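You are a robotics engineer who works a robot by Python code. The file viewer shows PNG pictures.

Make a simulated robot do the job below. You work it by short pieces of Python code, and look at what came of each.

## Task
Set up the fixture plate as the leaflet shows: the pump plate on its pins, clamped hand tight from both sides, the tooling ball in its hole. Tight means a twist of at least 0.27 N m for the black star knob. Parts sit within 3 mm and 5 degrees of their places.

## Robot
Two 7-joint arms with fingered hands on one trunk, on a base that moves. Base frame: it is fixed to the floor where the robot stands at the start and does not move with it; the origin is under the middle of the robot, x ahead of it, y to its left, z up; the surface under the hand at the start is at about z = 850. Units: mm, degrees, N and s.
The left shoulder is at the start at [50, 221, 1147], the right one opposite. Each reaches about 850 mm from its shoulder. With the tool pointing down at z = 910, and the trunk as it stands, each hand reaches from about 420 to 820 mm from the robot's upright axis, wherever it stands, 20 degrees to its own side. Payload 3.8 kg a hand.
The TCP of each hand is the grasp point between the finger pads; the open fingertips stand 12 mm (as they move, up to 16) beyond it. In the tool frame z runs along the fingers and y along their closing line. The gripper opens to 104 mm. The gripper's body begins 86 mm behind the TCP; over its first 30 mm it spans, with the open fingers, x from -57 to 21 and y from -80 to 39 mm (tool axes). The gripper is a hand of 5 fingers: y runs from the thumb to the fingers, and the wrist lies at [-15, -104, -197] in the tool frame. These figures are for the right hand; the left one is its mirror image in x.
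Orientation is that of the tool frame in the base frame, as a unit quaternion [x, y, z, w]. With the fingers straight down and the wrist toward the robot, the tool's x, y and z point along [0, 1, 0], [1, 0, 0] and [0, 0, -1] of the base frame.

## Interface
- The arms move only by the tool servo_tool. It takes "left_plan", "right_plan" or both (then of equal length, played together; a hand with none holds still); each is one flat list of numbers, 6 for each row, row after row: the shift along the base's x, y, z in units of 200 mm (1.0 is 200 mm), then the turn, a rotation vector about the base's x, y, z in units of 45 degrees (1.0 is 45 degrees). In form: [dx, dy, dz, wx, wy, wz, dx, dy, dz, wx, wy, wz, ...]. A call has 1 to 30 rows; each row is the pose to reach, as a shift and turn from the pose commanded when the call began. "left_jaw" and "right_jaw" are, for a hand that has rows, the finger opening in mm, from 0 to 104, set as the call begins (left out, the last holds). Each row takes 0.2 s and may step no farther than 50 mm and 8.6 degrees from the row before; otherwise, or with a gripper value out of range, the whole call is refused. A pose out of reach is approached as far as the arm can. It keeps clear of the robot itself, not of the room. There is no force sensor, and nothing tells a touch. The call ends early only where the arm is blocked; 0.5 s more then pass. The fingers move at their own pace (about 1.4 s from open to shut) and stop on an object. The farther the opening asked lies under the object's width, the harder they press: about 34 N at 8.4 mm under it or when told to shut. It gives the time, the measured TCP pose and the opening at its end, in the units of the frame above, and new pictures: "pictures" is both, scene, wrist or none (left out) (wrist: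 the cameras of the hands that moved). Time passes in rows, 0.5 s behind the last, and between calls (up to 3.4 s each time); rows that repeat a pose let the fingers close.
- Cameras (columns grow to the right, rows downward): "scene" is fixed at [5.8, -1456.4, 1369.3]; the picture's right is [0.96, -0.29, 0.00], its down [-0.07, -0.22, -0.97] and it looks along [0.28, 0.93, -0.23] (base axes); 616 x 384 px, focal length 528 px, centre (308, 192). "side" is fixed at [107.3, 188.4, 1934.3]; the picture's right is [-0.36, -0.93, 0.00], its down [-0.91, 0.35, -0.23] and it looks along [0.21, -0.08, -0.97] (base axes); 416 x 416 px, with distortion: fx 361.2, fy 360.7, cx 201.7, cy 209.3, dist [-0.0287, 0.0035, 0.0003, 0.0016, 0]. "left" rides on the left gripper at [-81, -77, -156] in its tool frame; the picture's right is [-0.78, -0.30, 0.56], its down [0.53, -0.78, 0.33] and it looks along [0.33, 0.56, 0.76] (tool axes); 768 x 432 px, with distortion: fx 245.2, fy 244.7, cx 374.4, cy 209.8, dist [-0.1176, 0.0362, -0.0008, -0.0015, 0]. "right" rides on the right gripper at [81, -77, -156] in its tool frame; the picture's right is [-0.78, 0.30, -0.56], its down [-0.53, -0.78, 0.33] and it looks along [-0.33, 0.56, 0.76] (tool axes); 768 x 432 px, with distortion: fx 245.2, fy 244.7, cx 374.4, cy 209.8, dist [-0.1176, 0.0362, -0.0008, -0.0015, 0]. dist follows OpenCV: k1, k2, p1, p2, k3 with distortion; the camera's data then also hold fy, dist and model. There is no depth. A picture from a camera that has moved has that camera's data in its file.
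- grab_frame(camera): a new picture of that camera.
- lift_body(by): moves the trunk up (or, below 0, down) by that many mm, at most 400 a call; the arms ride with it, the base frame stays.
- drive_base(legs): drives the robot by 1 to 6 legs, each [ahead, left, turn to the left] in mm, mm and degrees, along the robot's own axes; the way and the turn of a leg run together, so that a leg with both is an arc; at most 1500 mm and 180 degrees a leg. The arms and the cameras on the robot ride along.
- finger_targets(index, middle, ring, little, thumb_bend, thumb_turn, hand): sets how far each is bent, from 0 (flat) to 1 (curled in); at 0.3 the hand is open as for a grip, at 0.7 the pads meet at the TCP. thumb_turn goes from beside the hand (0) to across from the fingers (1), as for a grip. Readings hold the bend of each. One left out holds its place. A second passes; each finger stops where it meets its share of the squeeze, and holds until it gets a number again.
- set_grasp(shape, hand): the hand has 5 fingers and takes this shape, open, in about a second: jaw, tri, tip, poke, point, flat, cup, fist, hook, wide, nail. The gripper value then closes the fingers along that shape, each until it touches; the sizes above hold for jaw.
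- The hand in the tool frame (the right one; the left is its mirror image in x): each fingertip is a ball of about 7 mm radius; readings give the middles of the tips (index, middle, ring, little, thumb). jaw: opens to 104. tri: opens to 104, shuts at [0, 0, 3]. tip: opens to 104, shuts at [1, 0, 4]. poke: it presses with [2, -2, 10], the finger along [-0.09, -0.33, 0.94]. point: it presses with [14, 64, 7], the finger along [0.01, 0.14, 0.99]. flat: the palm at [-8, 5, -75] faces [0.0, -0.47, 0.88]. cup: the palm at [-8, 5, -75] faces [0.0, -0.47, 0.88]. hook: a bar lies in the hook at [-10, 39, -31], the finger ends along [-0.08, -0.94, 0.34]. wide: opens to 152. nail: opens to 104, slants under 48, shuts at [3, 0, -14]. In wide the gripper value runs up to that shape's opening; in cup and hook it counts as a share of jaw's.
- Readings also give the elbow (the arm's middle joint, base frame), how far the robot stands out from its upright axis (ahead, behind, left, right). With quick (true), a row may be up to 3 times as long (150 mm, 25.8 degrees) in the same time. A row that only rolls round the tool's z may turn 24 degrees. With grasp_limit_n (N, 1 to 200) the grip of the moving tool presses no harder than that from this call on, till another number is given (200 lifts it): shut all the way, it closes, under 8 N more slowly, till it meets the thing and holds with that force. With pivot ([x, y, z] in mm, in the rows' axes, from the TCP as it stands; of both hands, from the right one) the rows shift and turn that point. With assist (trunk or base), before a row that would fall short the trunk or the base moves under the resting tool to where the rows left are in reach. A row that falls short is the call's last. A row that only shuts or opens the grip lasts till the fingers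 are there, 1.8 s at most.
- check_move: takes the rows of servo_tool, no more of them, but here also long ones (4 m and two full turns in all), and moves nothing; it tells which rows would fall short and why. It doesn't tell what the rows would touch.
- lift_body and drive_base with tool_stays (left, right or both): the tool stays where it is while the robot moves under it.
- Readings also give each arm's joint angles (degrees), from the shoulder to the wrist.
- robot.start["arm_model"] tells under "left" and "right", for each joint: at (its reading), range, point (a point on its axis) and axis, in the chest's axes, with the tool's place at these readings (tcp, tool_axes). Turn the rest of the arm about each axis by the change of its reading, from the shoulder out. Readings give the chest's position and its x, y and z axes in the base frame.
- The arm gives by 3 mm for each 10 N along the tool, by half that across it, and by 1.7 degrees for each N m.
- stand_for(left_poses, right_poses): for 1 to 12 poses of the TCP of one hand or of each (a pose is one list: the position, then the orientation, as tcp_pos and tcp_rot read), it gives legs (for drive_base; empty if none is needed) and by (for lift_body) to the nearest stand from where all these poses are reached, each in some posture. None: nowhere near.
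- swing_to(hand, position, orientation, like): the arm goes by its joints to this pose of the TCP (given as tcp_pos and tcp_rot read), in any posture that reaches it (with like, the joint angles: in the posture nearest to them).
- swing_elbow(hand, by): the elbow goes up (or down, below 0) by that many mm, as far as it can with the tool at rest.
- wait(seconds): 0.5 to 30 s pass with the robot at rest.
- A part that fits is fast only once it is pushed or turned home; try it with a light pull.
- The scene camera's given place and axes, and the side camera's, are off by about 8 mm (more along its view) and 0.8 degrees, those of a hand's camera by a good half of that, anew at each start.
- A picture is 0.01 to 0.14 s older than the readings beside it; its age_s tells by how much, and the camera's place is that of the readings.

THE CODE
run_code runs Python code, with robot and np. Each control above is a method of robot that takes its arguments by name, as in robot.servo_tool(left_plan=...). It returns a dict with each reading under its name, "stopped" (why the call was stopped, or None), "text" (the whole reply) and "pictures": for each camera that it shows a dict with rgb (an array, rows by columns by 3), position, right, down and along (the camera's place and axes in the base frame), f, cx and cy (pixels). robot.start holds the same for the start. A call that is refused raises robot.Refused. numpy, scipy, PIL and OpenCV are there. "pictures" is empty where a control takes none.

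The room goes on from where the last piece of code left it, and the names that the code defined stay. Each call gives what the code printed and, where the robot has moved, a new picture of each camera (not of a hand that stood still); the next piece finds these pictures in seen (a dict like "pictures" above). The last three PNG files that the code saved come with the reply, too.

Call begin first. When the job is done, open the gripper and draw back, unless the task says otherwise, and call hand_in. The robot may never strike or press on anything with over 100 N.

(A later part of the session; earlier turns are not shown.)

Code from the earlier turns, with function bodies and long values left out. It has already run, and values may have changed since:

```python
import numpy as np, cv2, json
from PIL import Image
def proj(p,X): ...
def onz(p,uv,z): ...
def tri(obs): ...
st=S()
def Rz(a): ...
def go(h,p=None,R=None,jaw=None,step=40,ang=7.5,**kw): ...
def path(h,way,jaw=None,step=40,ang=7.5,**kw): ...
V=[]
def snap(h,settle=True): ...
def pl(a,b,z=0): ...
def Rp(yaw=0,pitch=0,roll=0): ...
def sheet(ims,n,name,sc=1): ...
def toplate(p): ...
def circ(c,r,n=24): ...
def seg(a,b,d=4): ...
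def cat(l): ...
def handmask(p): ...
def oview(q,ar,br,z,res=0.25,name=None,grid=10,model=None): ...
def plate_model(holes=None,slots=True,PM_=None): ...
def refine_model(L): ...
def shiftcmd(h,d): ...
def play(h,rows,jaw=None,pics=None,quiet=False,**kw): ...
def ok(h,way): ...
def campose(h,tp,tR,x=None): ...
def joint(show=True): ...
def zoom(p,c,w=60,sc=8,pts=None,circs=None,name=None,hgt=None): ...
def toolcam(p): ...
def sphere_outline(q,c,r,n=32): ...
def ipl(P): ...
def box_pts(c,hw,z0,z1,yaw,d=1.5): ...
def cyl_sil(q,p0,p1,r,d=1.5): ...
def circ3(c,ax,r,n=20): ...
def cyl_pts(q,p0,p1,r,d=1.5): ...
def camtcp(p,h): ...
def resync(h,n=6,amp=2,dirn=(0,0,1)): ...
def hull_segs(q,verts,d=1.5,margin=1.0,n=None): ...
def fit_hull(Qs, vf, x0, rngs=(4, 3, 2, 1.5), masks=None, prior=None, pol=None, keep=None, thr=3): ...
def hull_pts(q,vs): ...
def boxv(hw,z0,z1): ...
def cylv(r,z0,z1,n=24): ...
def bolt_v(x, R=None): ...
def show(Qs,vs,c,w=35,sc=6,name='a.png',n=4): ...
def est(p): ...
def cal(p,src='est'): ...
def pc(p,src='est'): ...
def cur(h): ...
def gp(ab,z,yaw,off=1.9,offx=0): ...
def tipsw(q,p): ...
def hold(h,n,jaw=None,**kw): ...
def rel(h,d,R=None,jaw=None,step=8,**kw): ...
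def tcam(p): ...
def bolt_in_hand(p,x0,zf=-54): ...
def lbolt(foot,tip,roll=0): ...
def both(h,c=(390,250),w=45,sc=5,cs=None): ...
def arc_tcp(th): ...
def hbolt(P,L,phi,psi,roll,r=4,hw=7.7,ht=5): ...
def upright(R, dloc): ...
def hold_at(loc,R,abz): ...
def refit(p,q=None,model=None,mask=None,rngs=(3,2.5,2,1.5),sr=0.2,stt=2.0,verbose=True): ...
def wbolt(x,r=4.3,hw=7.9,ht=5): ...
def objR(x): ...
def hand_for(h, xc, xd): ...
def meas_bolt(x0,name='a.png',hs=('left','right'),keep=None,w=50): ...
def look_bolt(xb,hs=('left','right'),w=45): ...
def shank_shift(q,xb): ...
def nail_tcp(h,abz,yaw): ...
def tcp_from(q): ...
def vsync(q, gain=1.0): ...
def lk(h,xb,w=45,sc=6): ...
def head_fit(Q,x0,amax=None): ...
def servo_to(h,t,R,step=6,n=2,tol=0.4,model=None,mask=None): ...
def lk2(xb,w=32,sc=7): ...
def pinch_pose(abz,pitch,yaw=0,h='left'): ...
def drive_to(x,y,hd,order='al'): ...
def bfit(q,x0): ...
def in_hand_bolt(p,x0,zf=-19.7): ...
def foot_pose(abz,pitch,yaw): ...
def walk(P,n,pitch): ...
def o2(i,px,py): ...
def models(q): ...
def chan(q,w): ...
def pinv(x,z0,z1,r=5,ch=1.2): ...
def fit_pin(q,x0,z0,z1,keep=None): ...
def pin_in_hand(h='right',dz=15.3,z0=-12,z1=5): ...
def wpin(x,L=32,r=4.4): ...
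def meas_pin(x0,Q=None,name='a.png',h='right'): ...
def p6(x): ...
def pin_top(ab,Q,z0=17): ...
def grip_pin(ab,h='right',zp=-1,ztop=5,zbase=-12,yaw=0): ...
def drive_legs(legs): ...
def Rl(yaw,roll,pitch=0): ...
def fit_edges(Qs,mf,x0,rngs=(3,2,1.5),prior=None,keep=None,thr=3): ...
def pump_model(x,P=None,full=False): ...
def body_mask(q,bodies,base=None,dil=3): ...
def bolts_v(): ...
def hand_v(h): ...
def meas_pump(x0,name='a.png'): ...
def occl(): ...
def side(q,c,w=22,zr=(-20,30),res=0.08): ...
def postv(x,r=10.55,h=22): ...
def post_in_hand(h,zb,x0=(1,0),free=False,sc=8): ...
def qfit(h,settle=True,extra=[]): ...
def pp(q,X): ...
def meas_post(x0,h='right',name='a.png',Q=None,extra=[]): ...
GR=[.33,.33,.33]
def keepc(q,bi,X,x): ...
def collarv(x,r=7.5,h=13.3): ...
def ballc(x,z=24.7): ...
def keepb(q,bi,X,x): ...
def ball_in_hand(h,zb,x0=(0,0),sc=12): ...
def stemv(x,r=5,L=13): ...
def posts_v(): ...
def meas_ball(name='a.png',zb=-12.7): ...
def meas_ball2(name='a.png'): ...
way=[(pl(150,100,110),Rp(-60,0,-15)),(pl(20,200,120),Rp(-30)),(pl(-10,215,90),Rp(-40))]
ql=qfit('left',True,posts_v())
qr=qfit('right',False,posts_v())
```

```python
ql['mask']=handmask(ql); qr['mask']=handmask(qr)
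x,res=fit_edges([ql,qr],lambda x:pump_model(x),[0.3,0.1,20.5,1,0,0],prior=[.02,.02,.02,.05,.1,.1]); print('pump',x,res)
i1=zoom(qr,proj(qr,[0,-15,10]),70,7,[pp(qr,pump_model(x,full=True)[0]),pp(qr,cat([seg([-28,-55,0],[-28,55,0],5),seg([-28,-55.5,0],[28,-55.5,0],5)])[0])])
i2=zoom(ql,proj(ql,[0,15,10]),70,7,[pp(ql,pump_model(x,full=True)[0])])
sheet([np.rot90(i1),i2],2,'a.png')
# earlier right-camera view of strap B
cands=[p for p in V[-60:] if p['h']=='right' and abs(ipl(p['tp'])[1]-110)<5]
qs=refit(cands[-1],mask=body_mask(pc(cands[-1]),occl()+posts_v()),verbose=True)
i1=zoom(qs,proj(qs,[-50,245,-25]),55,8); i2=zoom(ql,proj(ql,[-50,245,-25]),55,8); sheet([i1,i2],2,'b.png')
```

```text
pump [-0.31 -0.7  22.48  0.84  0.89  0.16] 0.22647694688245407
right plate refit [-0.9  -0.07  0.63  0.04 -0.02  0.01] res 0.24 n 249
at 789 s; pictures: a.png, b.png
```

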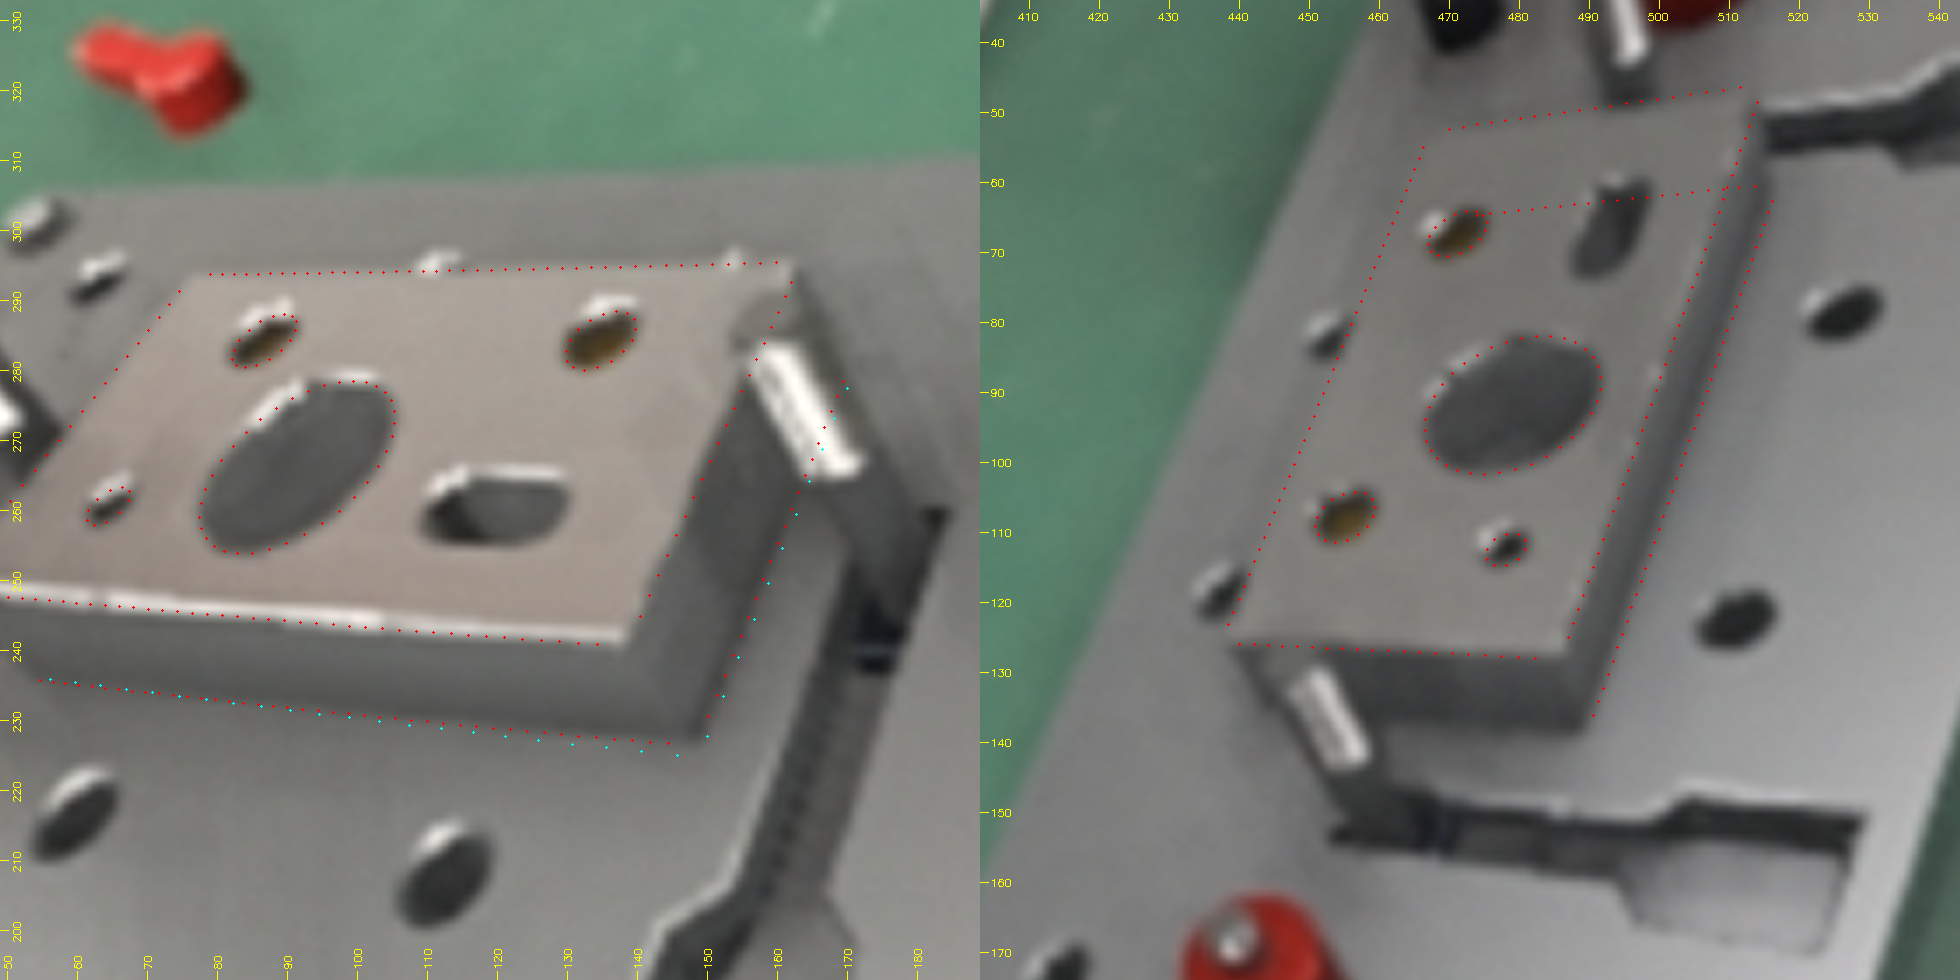

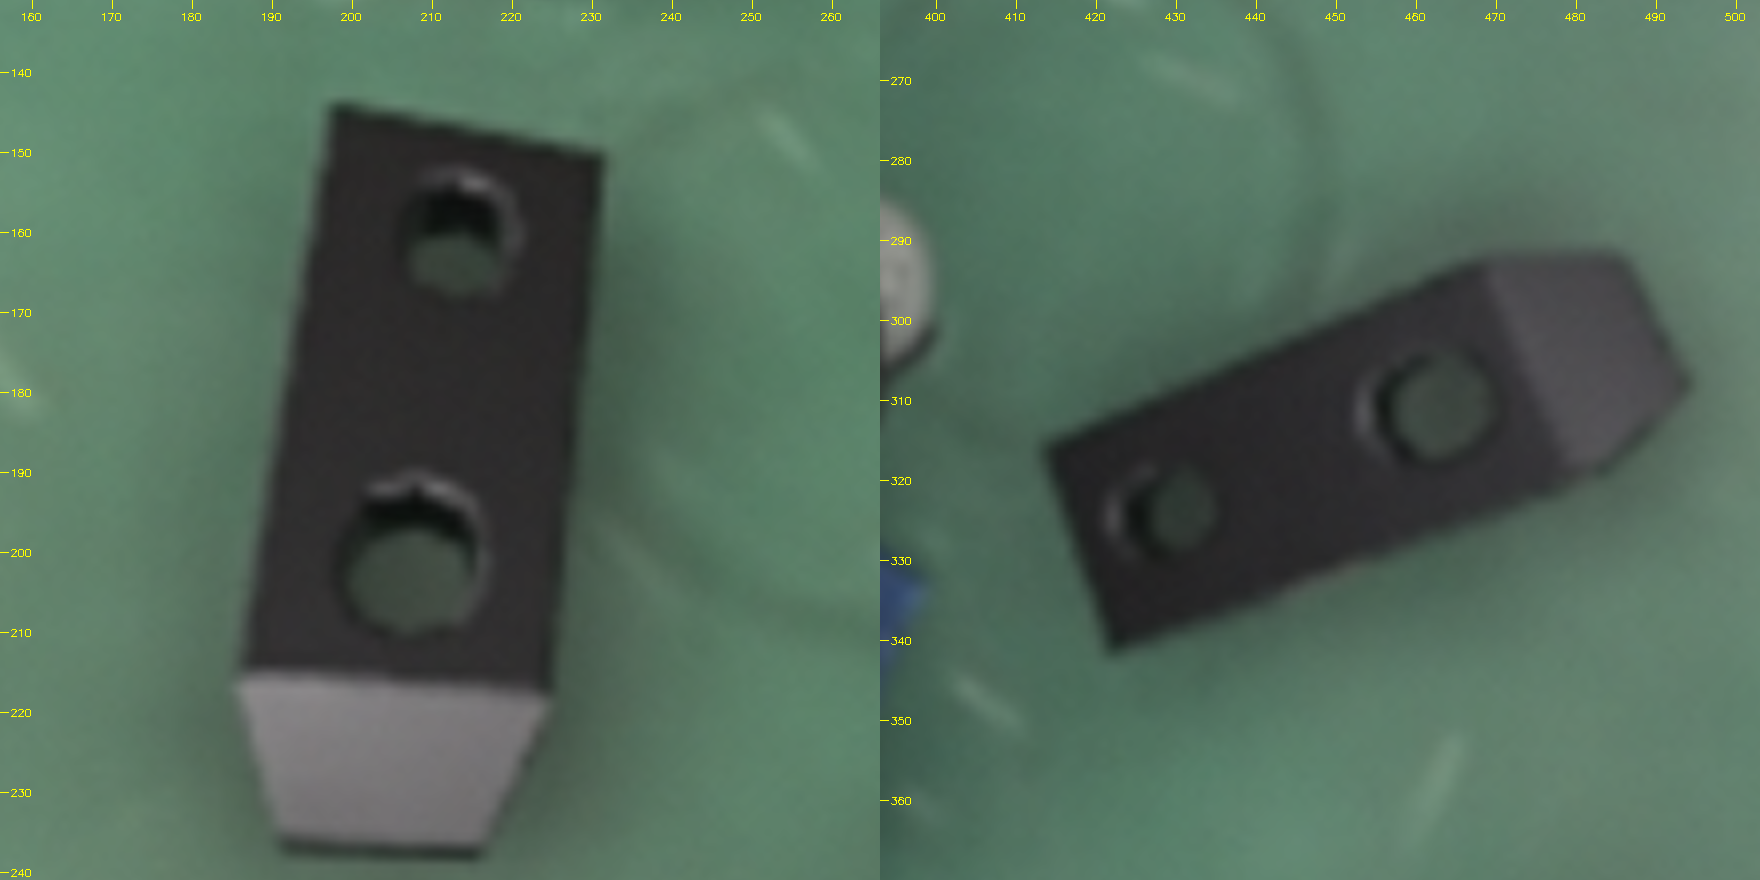

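```python
# multi-view check of the pump plate
recent=[p for p in V if p['clock']>660]
sel=[];
for p in recent:
    c=pc(p)['position']
    if np.linalg.norm(c[:2])<260 and all(np.linalg.norm(c-s['position'])>25 for s in sel):
        q=refit(p,mask=body_mask(pc(p),occl()+posts_v()),verbose=False); q['mask']=handmask(q); sel.append(q); print(p['id'],p['h'],q['position'].round(0),q['dx'].round(1),round(q['res'],2))
def pumpv(x):
    ha,hb,zt,zb,c=x[3:8]
    v=np.vstack([boxv((ha,hb),zb,zt-c),boxv((ha-c,hb-c),zt-.01,zt)])
    return [np.array([x[0],x[1],0])+Rz(x[2]).apply(v)]
x,res=fit_hull(sel,pumpv,[0,0,.8,28,55.5,21.5,0.5,1],rngs=(2,1.5,1.2),masks=[q['mask'] for q in sel],prior=[0,0,0,0,0,0,0,3]); print(x,res)
sheet([zoom(q,proj(q,[0,0,10]),90,3,[hull_pts(q,pumpv(x)[0])]) for q in sel[:6]],3,'a.png')
def strapv(x,S):
    # x=[a,b,z(bottom),yaw,tilt_a,tilt_b]; origin at the bolt hole, nose toward -b at yaw 0
    w,Lh,Ls,Ln,wn,t,tn=S
    v=[[s*w,y,z] for s in(1,-1) for y in(Lh,-Ls) for z in(0,t)]+[[s*wn,-Ln,z] for s in(1,-1) for z in(0,tn)]
    return [np.array(x[:3])+objR(x).apply(np.array(v,float))]
def strape(x,S,H):
    w,Lh,Ls,Ln,wn,t,tn=S
    X,T=cat([seg([-w+2,-Ls,t],[w-2,-Ls,t],2),circ([0,0,t],H[0],20),circ([0,H[2],t],H[1],16)]); M=objR(x); return np.array(x[:3])+M.apply(X),M.apply(T)
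Qs=[chan(q,[-.5,1,0]) for q in(ql,qs)]
y,res=fit_hull(Qs,lambda y:strapv([y[0],y[1],-32,y[2],0,0],[y[3],y[4],y[5],26,y[6],y[7],y[8]]),[-61,234,-42,13,52,11,8,10,3],rngs=(4,3,2,1.5),pol=1,prior=[0,0,0,0,0,.1,0,0,.1]); print(y,res)
S0=[y[3],y[4],y[5],26,y[6],y[7],y[8]]; x0=[y[0],y[1],-32,y[2],0,0]
sheet([zoom(q,proj(q,[-50,245,-25]),55,8,[hull_pts(q,strapv(x0,S0)[0]),proj(q,strape(x0,S0,[8.5,7,38.4])[0])]) for q in Qs],2,'b.png')
```

```text
269 right [-85. -21. 200.] [-0.4 -0.4 -0.5 -0.   0.1  0.1] 0.23
270 left [ 44.  93. 176.] [-0.6 -1.6 -2.4 -0.1 -0.1  0.2] 0.21
281 right [-86. -21. 174.] [ 0.1 -0.1 -0.2  0.   0.   0. ] 0.22
294 right [-111.  165.  206.] [-0.9 -0.2  1.1  0.  -0.   0. ] 0.24
302 right [-111.  165.  177.] [-0.9 -0.6  1.   0.   0.  -0. ] 0.26
312 right [ -78. -107.  194.] [-0.6  0.9 -1.  -0.  -0.1  0. ] 0.21
314 left [ 69. 175. 186.] [-0.5 -0.5 -2.3 -0.1 -0.1  0.2] 0.18
323 left [-120.  203.  243.] [ 0.  -0.4  0.5  0.  -0.  -0. ] 0.21
324 right [-115. -178.  179.] [ 0.1  0.5  1.1 -0.1 -0.   0.1] 0.25
[ 0.37 -0.29  0.84 27.36 55.55 21.86 -1.47 -0.22] 0.20762611570688133
[-63.14 231.89 -41.74  13.76  53.74  13.95   9.29  14.64   1.43] 0.16698167907732026
at 789 s; pictures: a.png, b.png
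```

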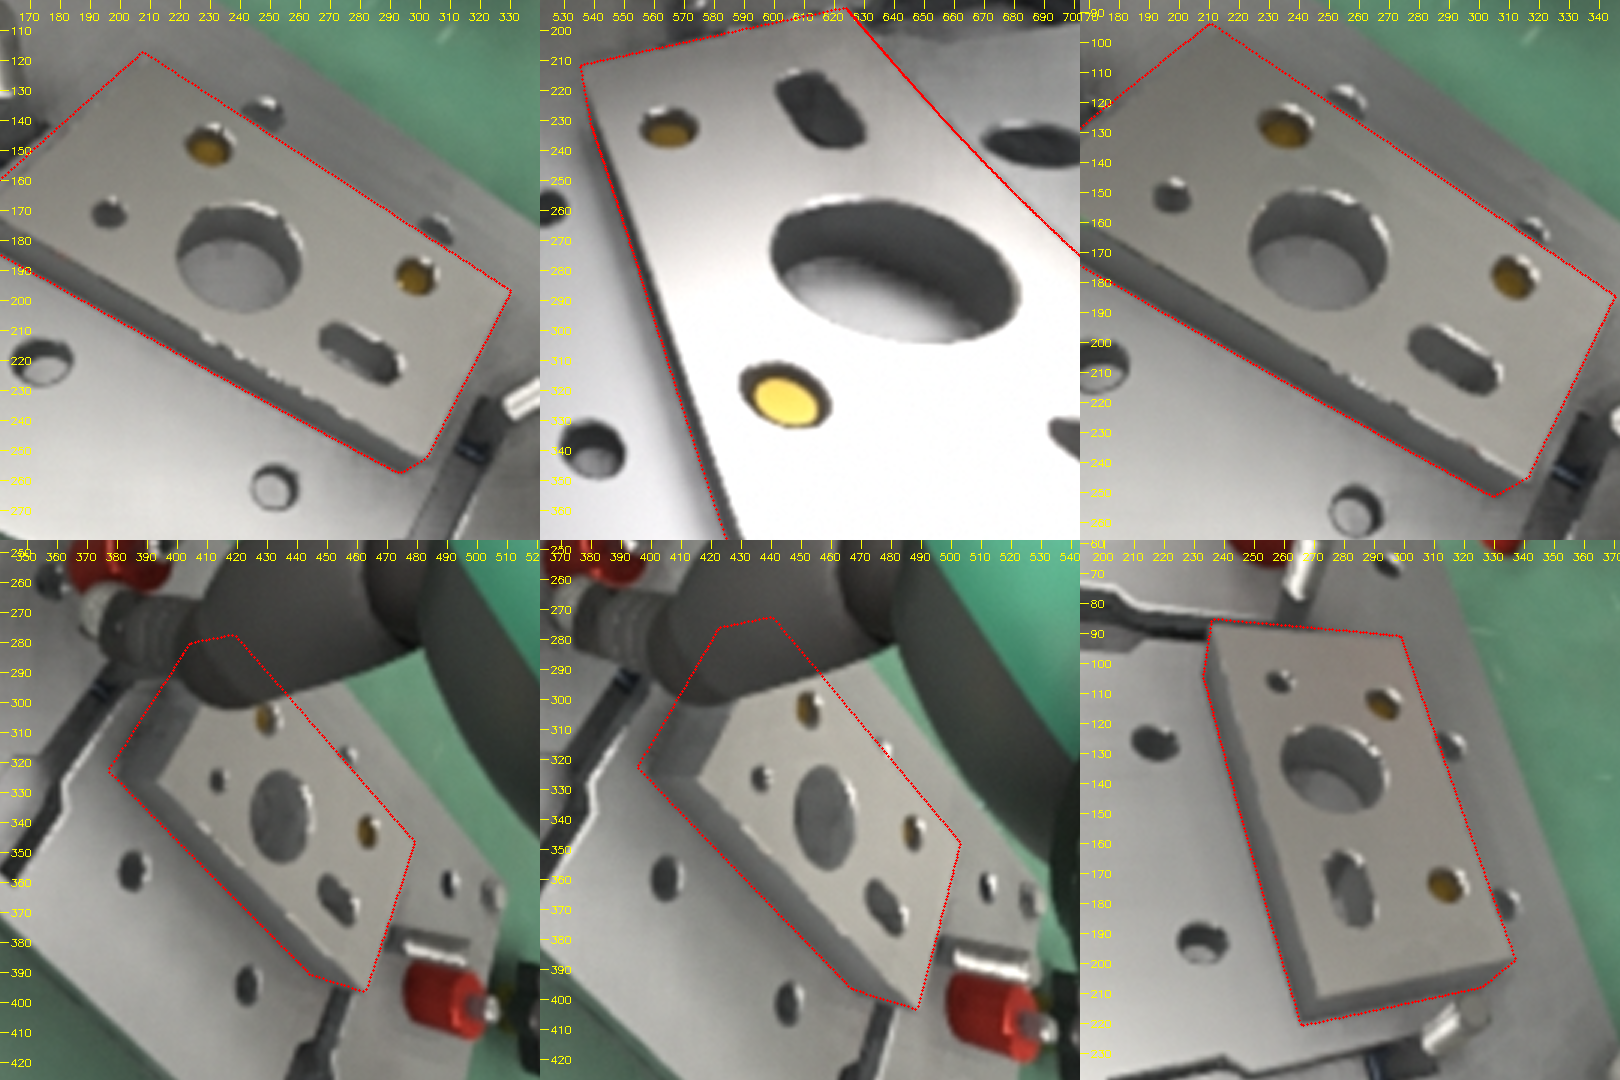

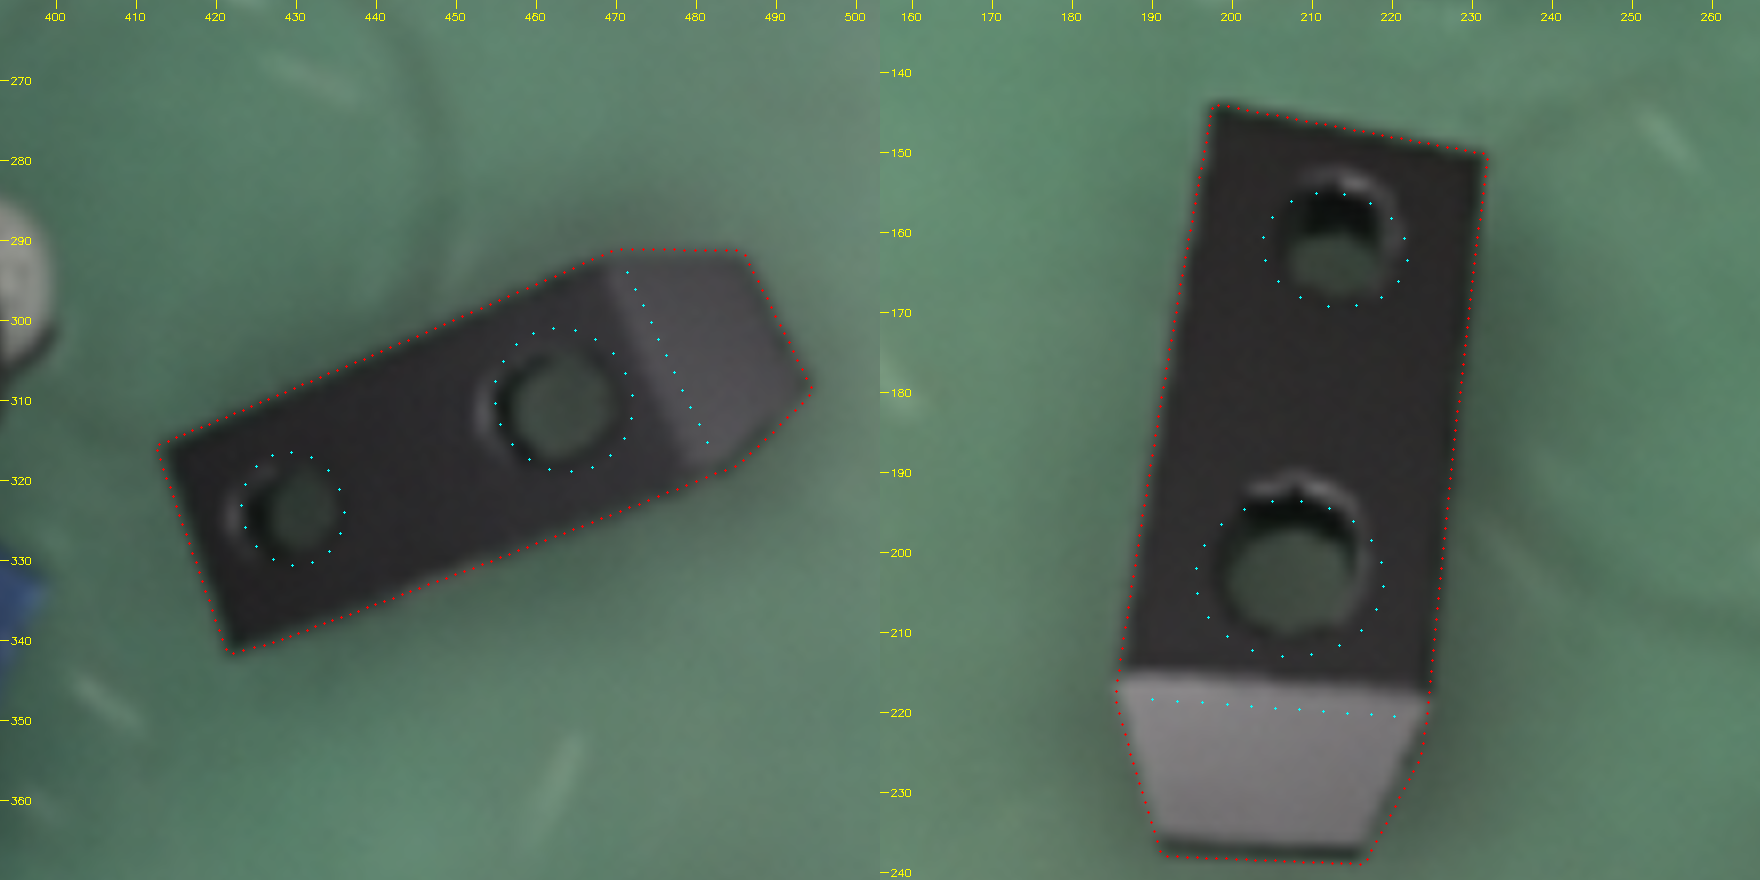

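```python
QA=[q for q in sel if q['id'] in(269,270,281,312,323,324)]
QB=[q for q in sel if q['id'] in(294,302,323)]
sheet([zoom(q,proj(q,[272,60,-26]),55,5) for q in QA],3,'a.png')
GN=[-.5,1,0]
xa,res=fit_hull([chan(q,GN) for q in QA],lambda y:strapv([y[0],y[1],-32,y[2],0,0],[13.5,y[3],11,27.5,9,y[4],4]),[274,48,8,52.5,12],rngs=(5,4,3,2,1.5),pol=1); print(xa,res)
sheet([zoom(q,proj(q,[272,60,-26]),55,5,[hull_pts(q,strapv([xa[0],xa[1],-32,xa[2],0,0],[13.5,xa[3],11,27.5,9,xa[4],4])[0])]) for q in QA],3,'a.png')
```

```text
[266.68  50.07   9.36  52.83  12.24] 0.2402306459053056
at 789 s; pictures: a.png
```

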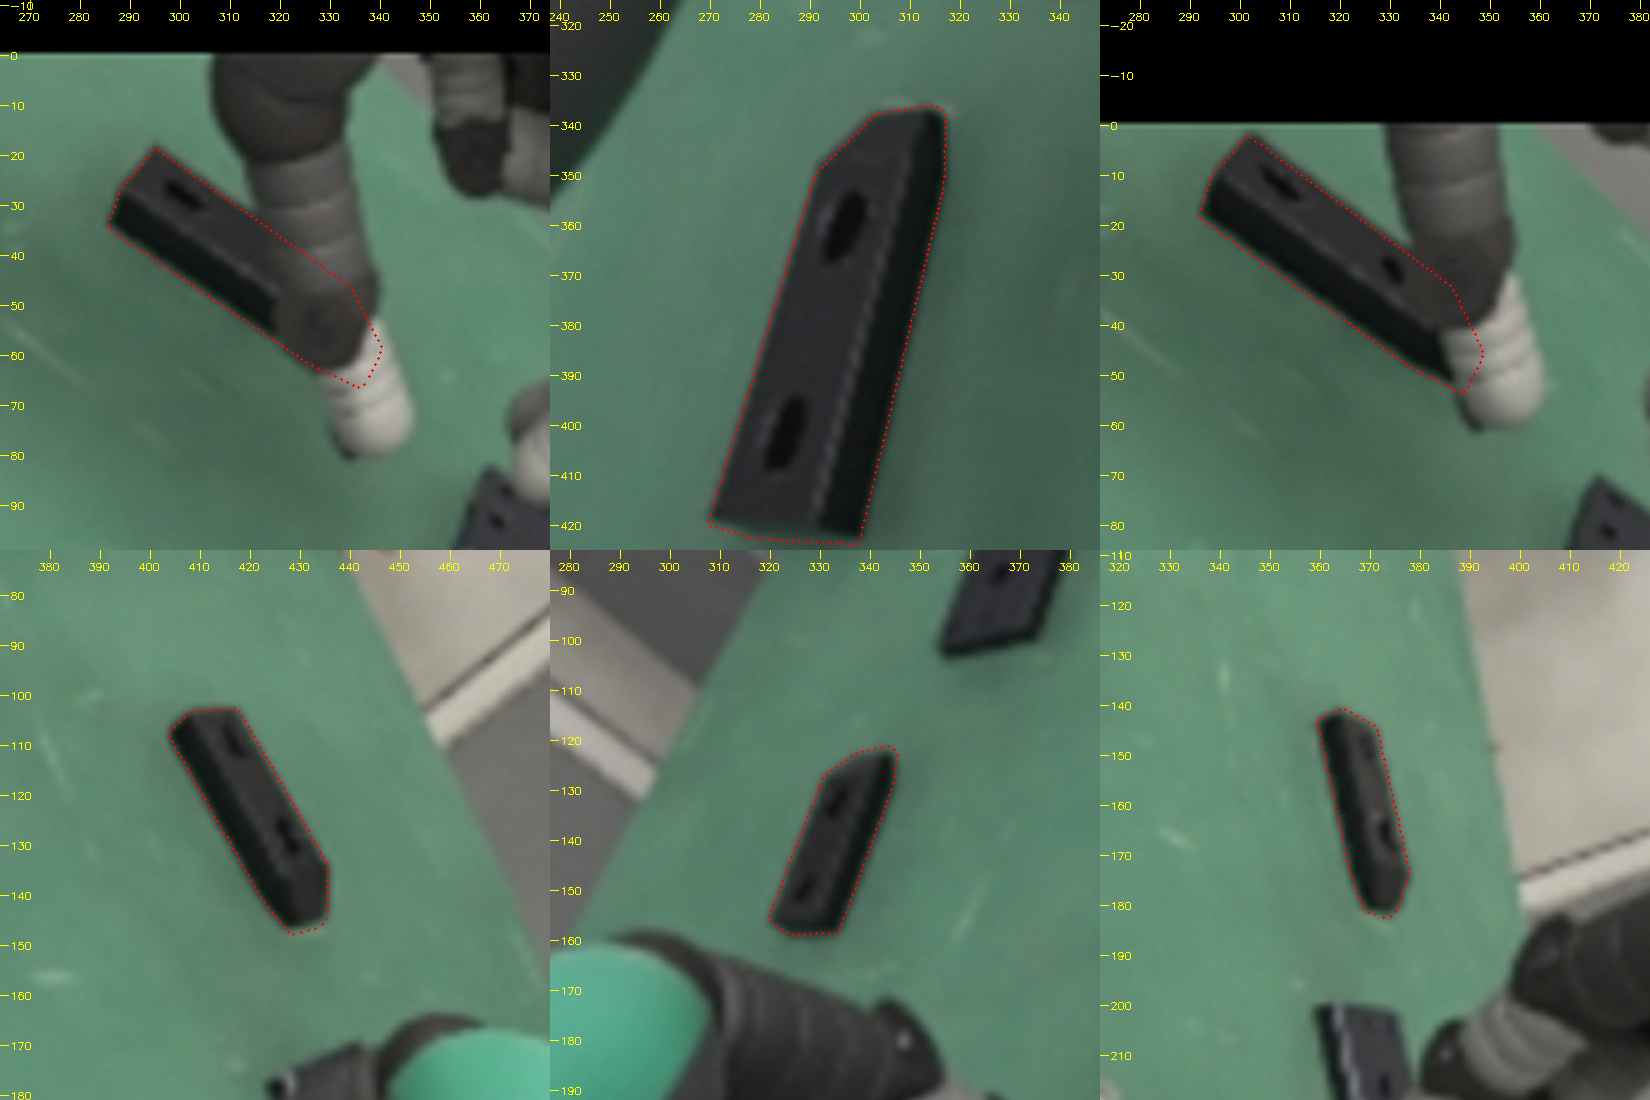

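```python
Qs=[chan(q,GN) for q in QB]
y,res=fit_hull(Qs,lambda y:strapv([y[0],y[1],-32,y[2],0,0],[y[3],y[4],y[5],27.5,y[6],12,4]),[-62,233,-42,13,52,11,9],rngs=(3,2,1.5),pol=1); print(y,res)
S0=[y[3],y[4],y[5],27.5,y[6],12,4]; xB=np.array([y[0],y[1],-32,y[2],0,0])
def strapview(q,x,z=12,res=0.1):
    U,W=np.meshgrid(np.arange(-32,58,res),np.arange(18,-18,-res))
    X=np.array(x[:3])+objR(x).apply(np.stack([W,U,U*0+z],-1).reshape(-1,3)); uv=proj(q,X).reshape(U.shape+(2,)).astype(np.float32)
    im=cv2.remap(q['rgb'],uv[...,0],uv[...,1],cv2.INTER_CUBIC); im=np.clip(im.astype(float)*2.2,0,255).astype(np.uint8)
    for u in np.arange(-30,58,5):
        c=int((u+32)/res); cv2.putText(im,str(u),(c-8,12),0,.35,(255,0,0))
        for w in np.arange(-15,16,5): cv2.circle(im,(c,int((18-w)/res)),1,(255,0,0),-1)
    return im
sheet([strapview(q,xB) for q in QB],1,'a.png')
```

```text
[-62.09 233.14 -41.76  13.97  53.84  15.35   9.36] 0.15871234556702152
at 789 s; pictures: a.png
```

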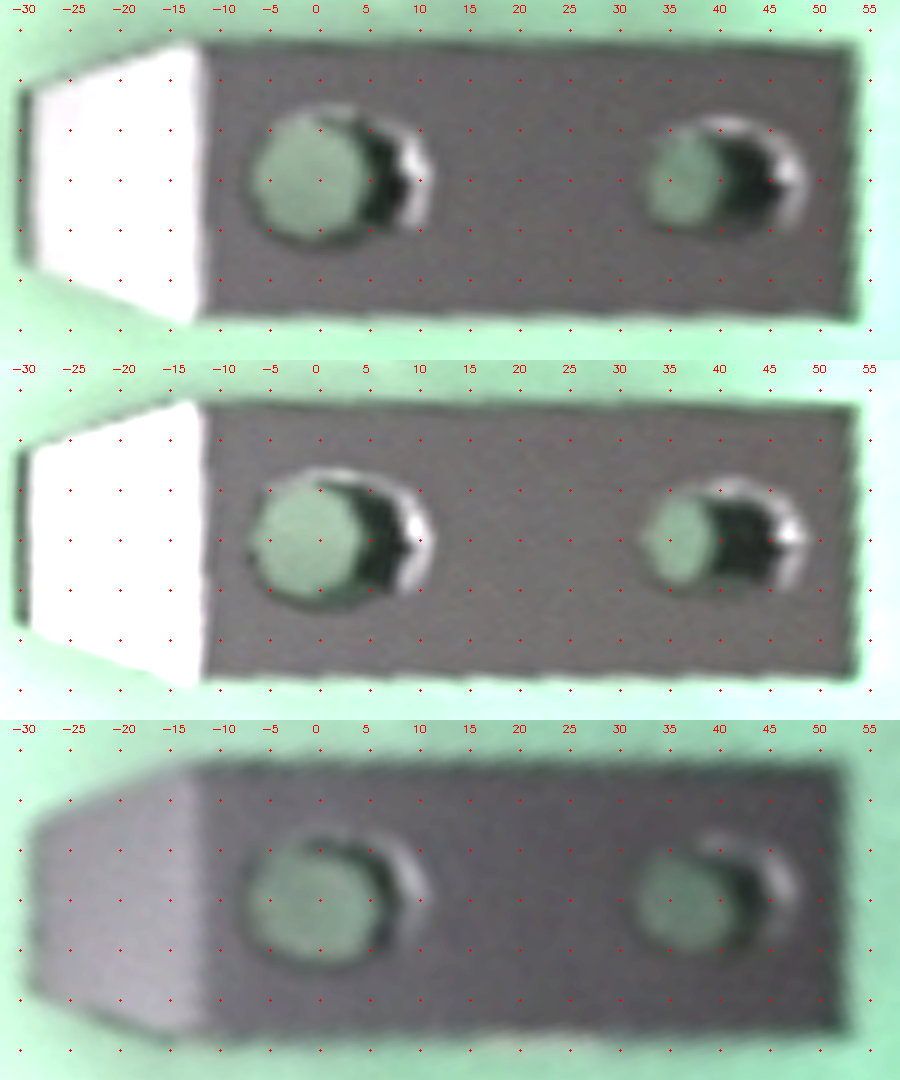

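```python
SS=[13.75,52.6,14.5,28.5,9.2,12,4]
xB[:2]+=Rz(xB[3]).apply([0,1,0])[:2]; print(xB)
q1=ql; q2=[q for q in sel if q['id']==294][0]
i1=zoom(q1,(335,375),60,7); i2=zoom(q2,(185,65),100,4,hgt=None)
Image.fromarray(i1).save('a.png'); Image.fromarray(zoom(q2,(185,50),100,6)).save('b.png')
```

```text
[-61.42 233.89 -32.   -41.76   0.     0.  ]
at 789 s; pictures: a.png, b.png
```

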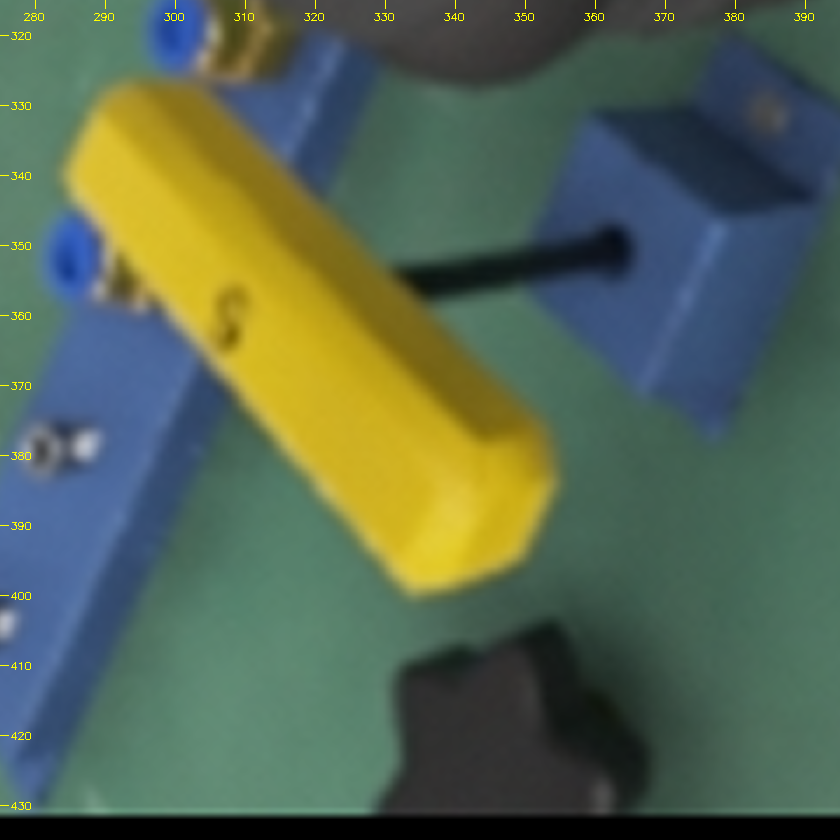

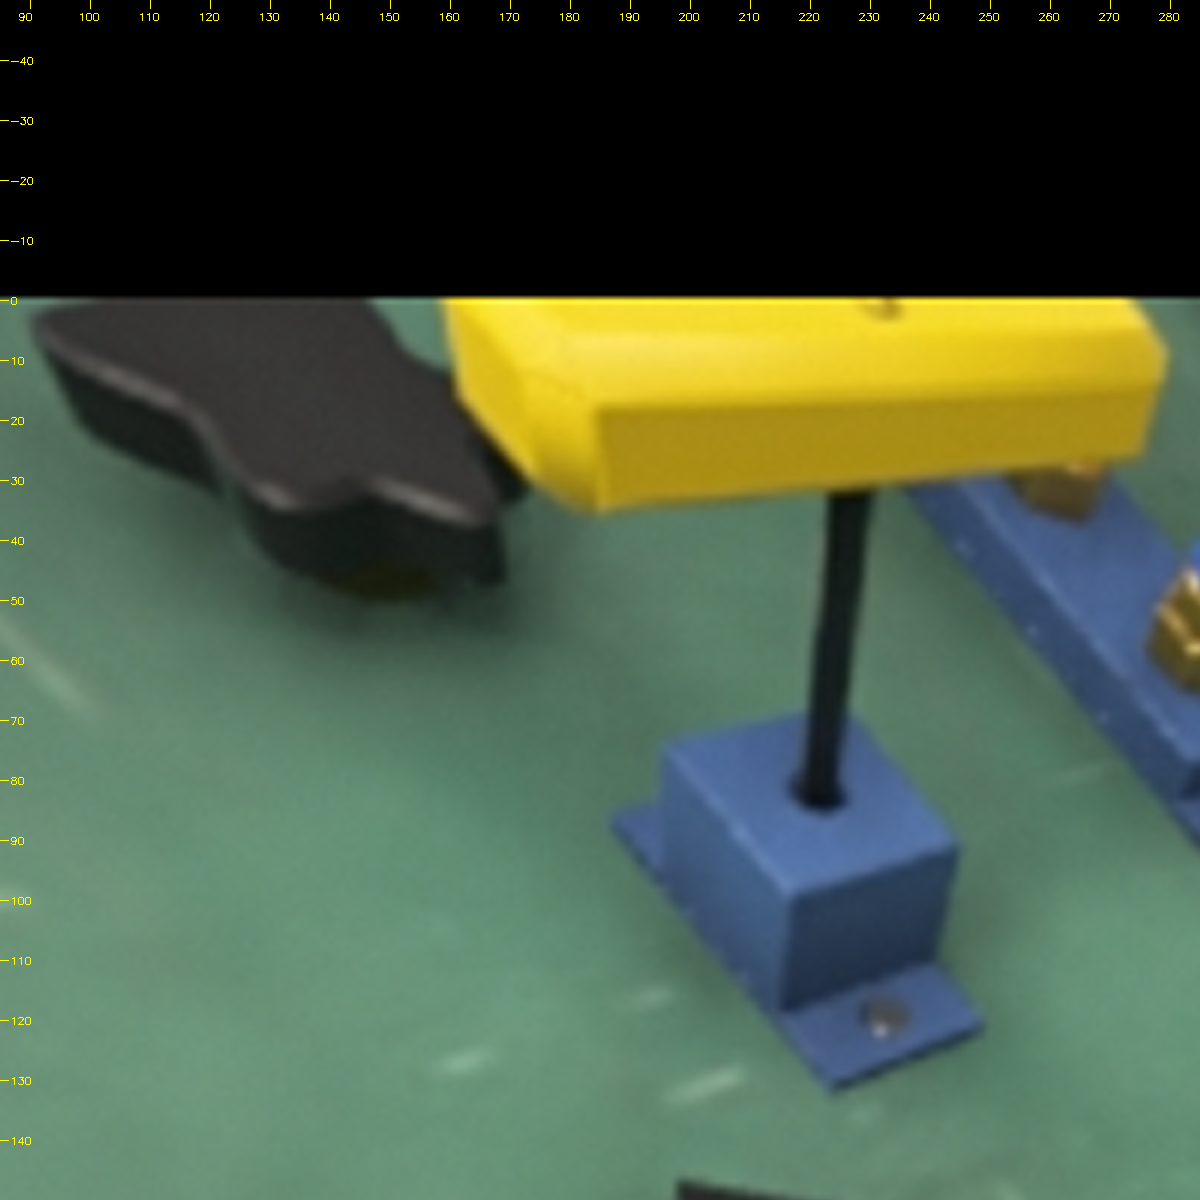

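```python
print('hole',tri([(q1,(362.5,351)),(q2,(221.5,81.5))]))
X,_=tri([(q1,(362.5,351)),(q2,(221.5,81.5))])
print('5 mark',tri([(q1,(308,360.5)),(q2,(232,0))]))
print('corner',tri([(q1,(344.5,378)),(q2,(185,18))]))
for uv in[(290,333),(338,392)]: print([onz(q1,uv,z).round(0) for z in(70,80)])
print('knob hub',onz(q2,(150,50),-32))
```

```text
hole (array([  7.57, 317.01,   8.07]), [array([-0.4, -0.4]), array([-0.6,  0.2])])
5 mark (array([ 11.32, 319.36,  80.99]), [array([-0.8, -0.9]), array([-1.4,  0.3])])
corner (array([-26.65, 307.88,  79.48]), [array([-0.6, -0.6]), array([-1.1,  0.2])])
[array([ 54., 322.,  70.]), array([ 44., 315.,  80.])]
[array([-22., 326.,  70.]), array([-28., 319.,  80.])]
knob hub [ -6.8  398.84 -32.  ]
at 789 s; pictures: none, as the robot has not moved
```

```python
def strap_fit(Qs,x0,free=(0,1,3),w=GN,masks=None,keep=None,prior=None,rngs=(3,2,1.5)):
    x0=np.array(x0,float); free=list(free)
    def ex(y): x=x0.copy(); x[free]=y; return x
    y,res=fit_hull([chan(q,w) for q in Qs],lambda y:strapv(ex(y),SS),x0[free],rngs=rngs,pol=1,masks=masks,keep=keep,prior=prior); return ex(y),res
def strap_pts(q,x): 
    X,T=cat([circ([0,0,12],6.5,16),circ([0,38.2,12],5.3,12)]); return [hull_pts(q,strapv(x,SS)[0]),proj(q,np.array(x[:3])+objR(x).apply(X))]
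h='left'; yw=xB[3]
t=xB[:3]+Rz(yw).apply([0,2,0])
way=[(pl(t[0],t[1],85),Rp(yw)),(pl(t[0],t[1],20),Rp(yw),15)]
print(ok(h,way+[(pl(t[0],t[1],-20),Rp(yw))])); path(h,way,jaw=44,step=25); resync(h,4,1.5)
p=snap(h); q=pc(p,'cmd'); x,res=strap_fit([q],xB,masks=[handmask(q)]); print(x,res)
zoom(q,proj(q,x[:3]+Rz(yw).apply([0,12,6])),55,8,strap_pts(q,x),name='a.png')
```

```text
True
left t=792 pos [243.  399.6 901.2] err [-0.2  0.1 -0.6] rot err [ 0.1 -0.2  0.3] open 44.3 stopped None
resync left [-0.96 -0.28 -1.15  0.1  -0.18  0.26] sd [0.84 0.76 0.52 0.02 0.05 0.05]
[-60.72 234.97 -32.   -41.37   0.     0.  ] 0.17312650127427148
at 794 s; pictures: scene, left, side, a.png
```

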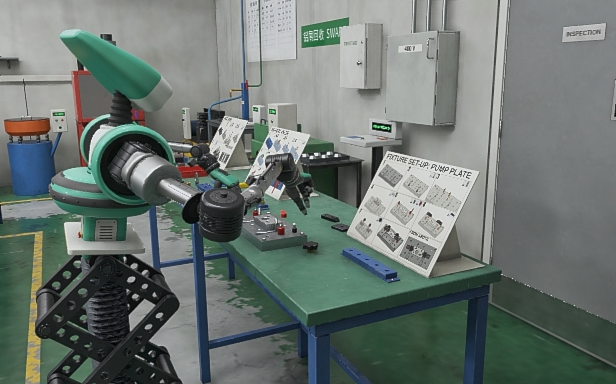

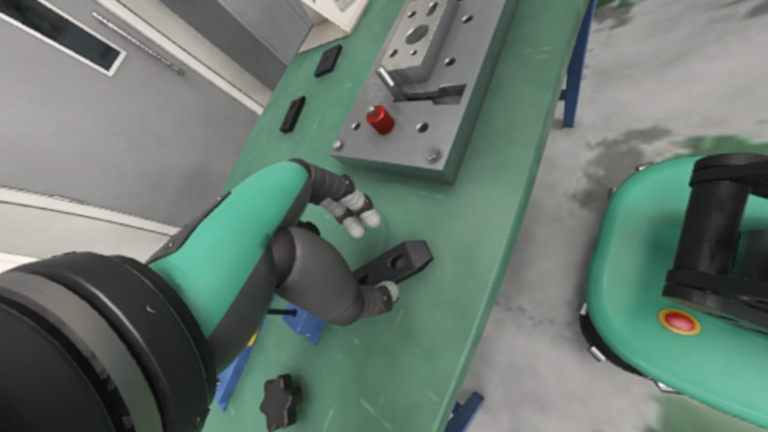

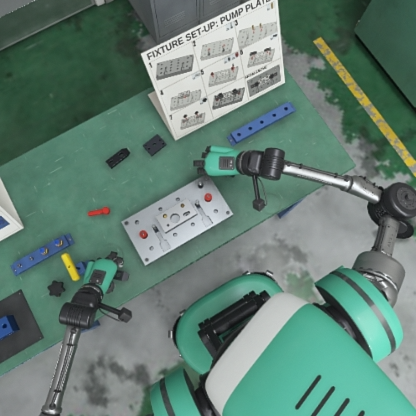

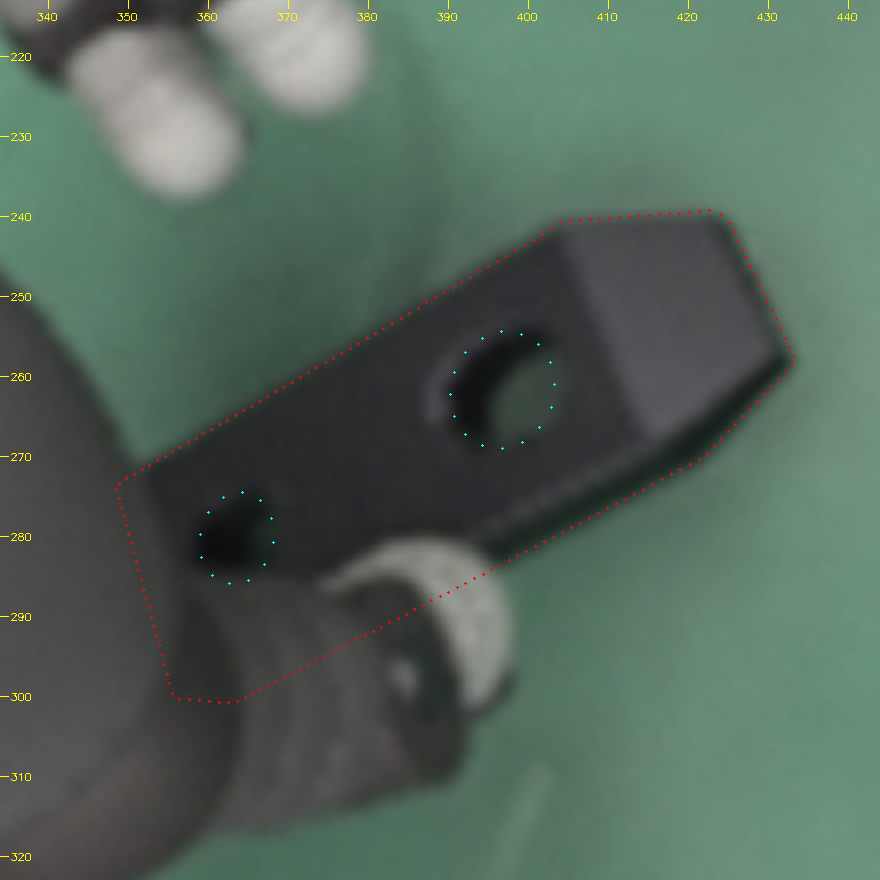

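```python
xB=x.copy(); yw=xB[3]; t=xB[:3]+Rz(yw).apply([0,2,0])
go(h,pl(t[0],t[1],-12),Rp(yw),step=8,quiet=True); resync(h,4,1.5)
go(h,pl(t[0],t[1],-20),Rp(yw),step=3)
def strap_in_hand(h,x0,free=(0,1,3),w=GN,sc=7):
    p=snap(h); q=tcam(p); x,res=strap_fit([q],x0,free=free,w=w,masks=[handmask(q)],prior=[{0:0,1:0,2:.3,3:0,4:.1,5:.1}[i] for i in free])
    print('in hand',x,round(res,2),'tips',p['tips'][[0,1,4]].ravel(),'open',st.last[h+'_opening'])
    return x,zoom(q,proj(q,[0,0,-6]),50,sc,strap_pts(q,x))
y,i0=strap_in_hand(h,[0,-2,-12,0,0,0])
if abs(y[0])>0.8: rel(h,Rz(yw).apply([y[0]*.8,0,0]))
hold(h,3,jaw=34,grasp_limit_n=16,quiet=True); hold(h,6,jaw=0,grasp_limit_n=16)
y,i1=strap_in_hand(h,[0,-2,-12,0,0,0])
sheet([i0,i1],2,'a.png')
```

```text
resync left [ 0.46  0.57  0.4  -0.42  0.05 -0.14] sd [0.77 0.84 0.62 0.02 0.02 0.05]
left t=799 pos [242.6 399.3 862. ] err [-1.1 -1.4  0.2] rot err [ 0.1 -0.2 -0.1] open 44.3 stopped None
in hand [  0.51  -0.17 -12.     1.12   0.     0.  ] 0.11 tips [ -8.9  29.    3.7   9.2  29.6   4.   -0.1 -31.6   3.5] open 44.5
left t=802 pos [242.1 399.4 861.9] err [-1.6 -1.3  0.1] rot err [ 0.1 -0.1 -0.1] open 22.9 stopped None
in hand [ -0.74   0.36 -12.     0.72   0.     0.  ] 0.11 tips [ -8.8  17.7   4.4   9.6  18.3   4.2   0.3 -19.6   3.2] open 22.9
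at 803 s; pictures: scene, left, side, a.png
```

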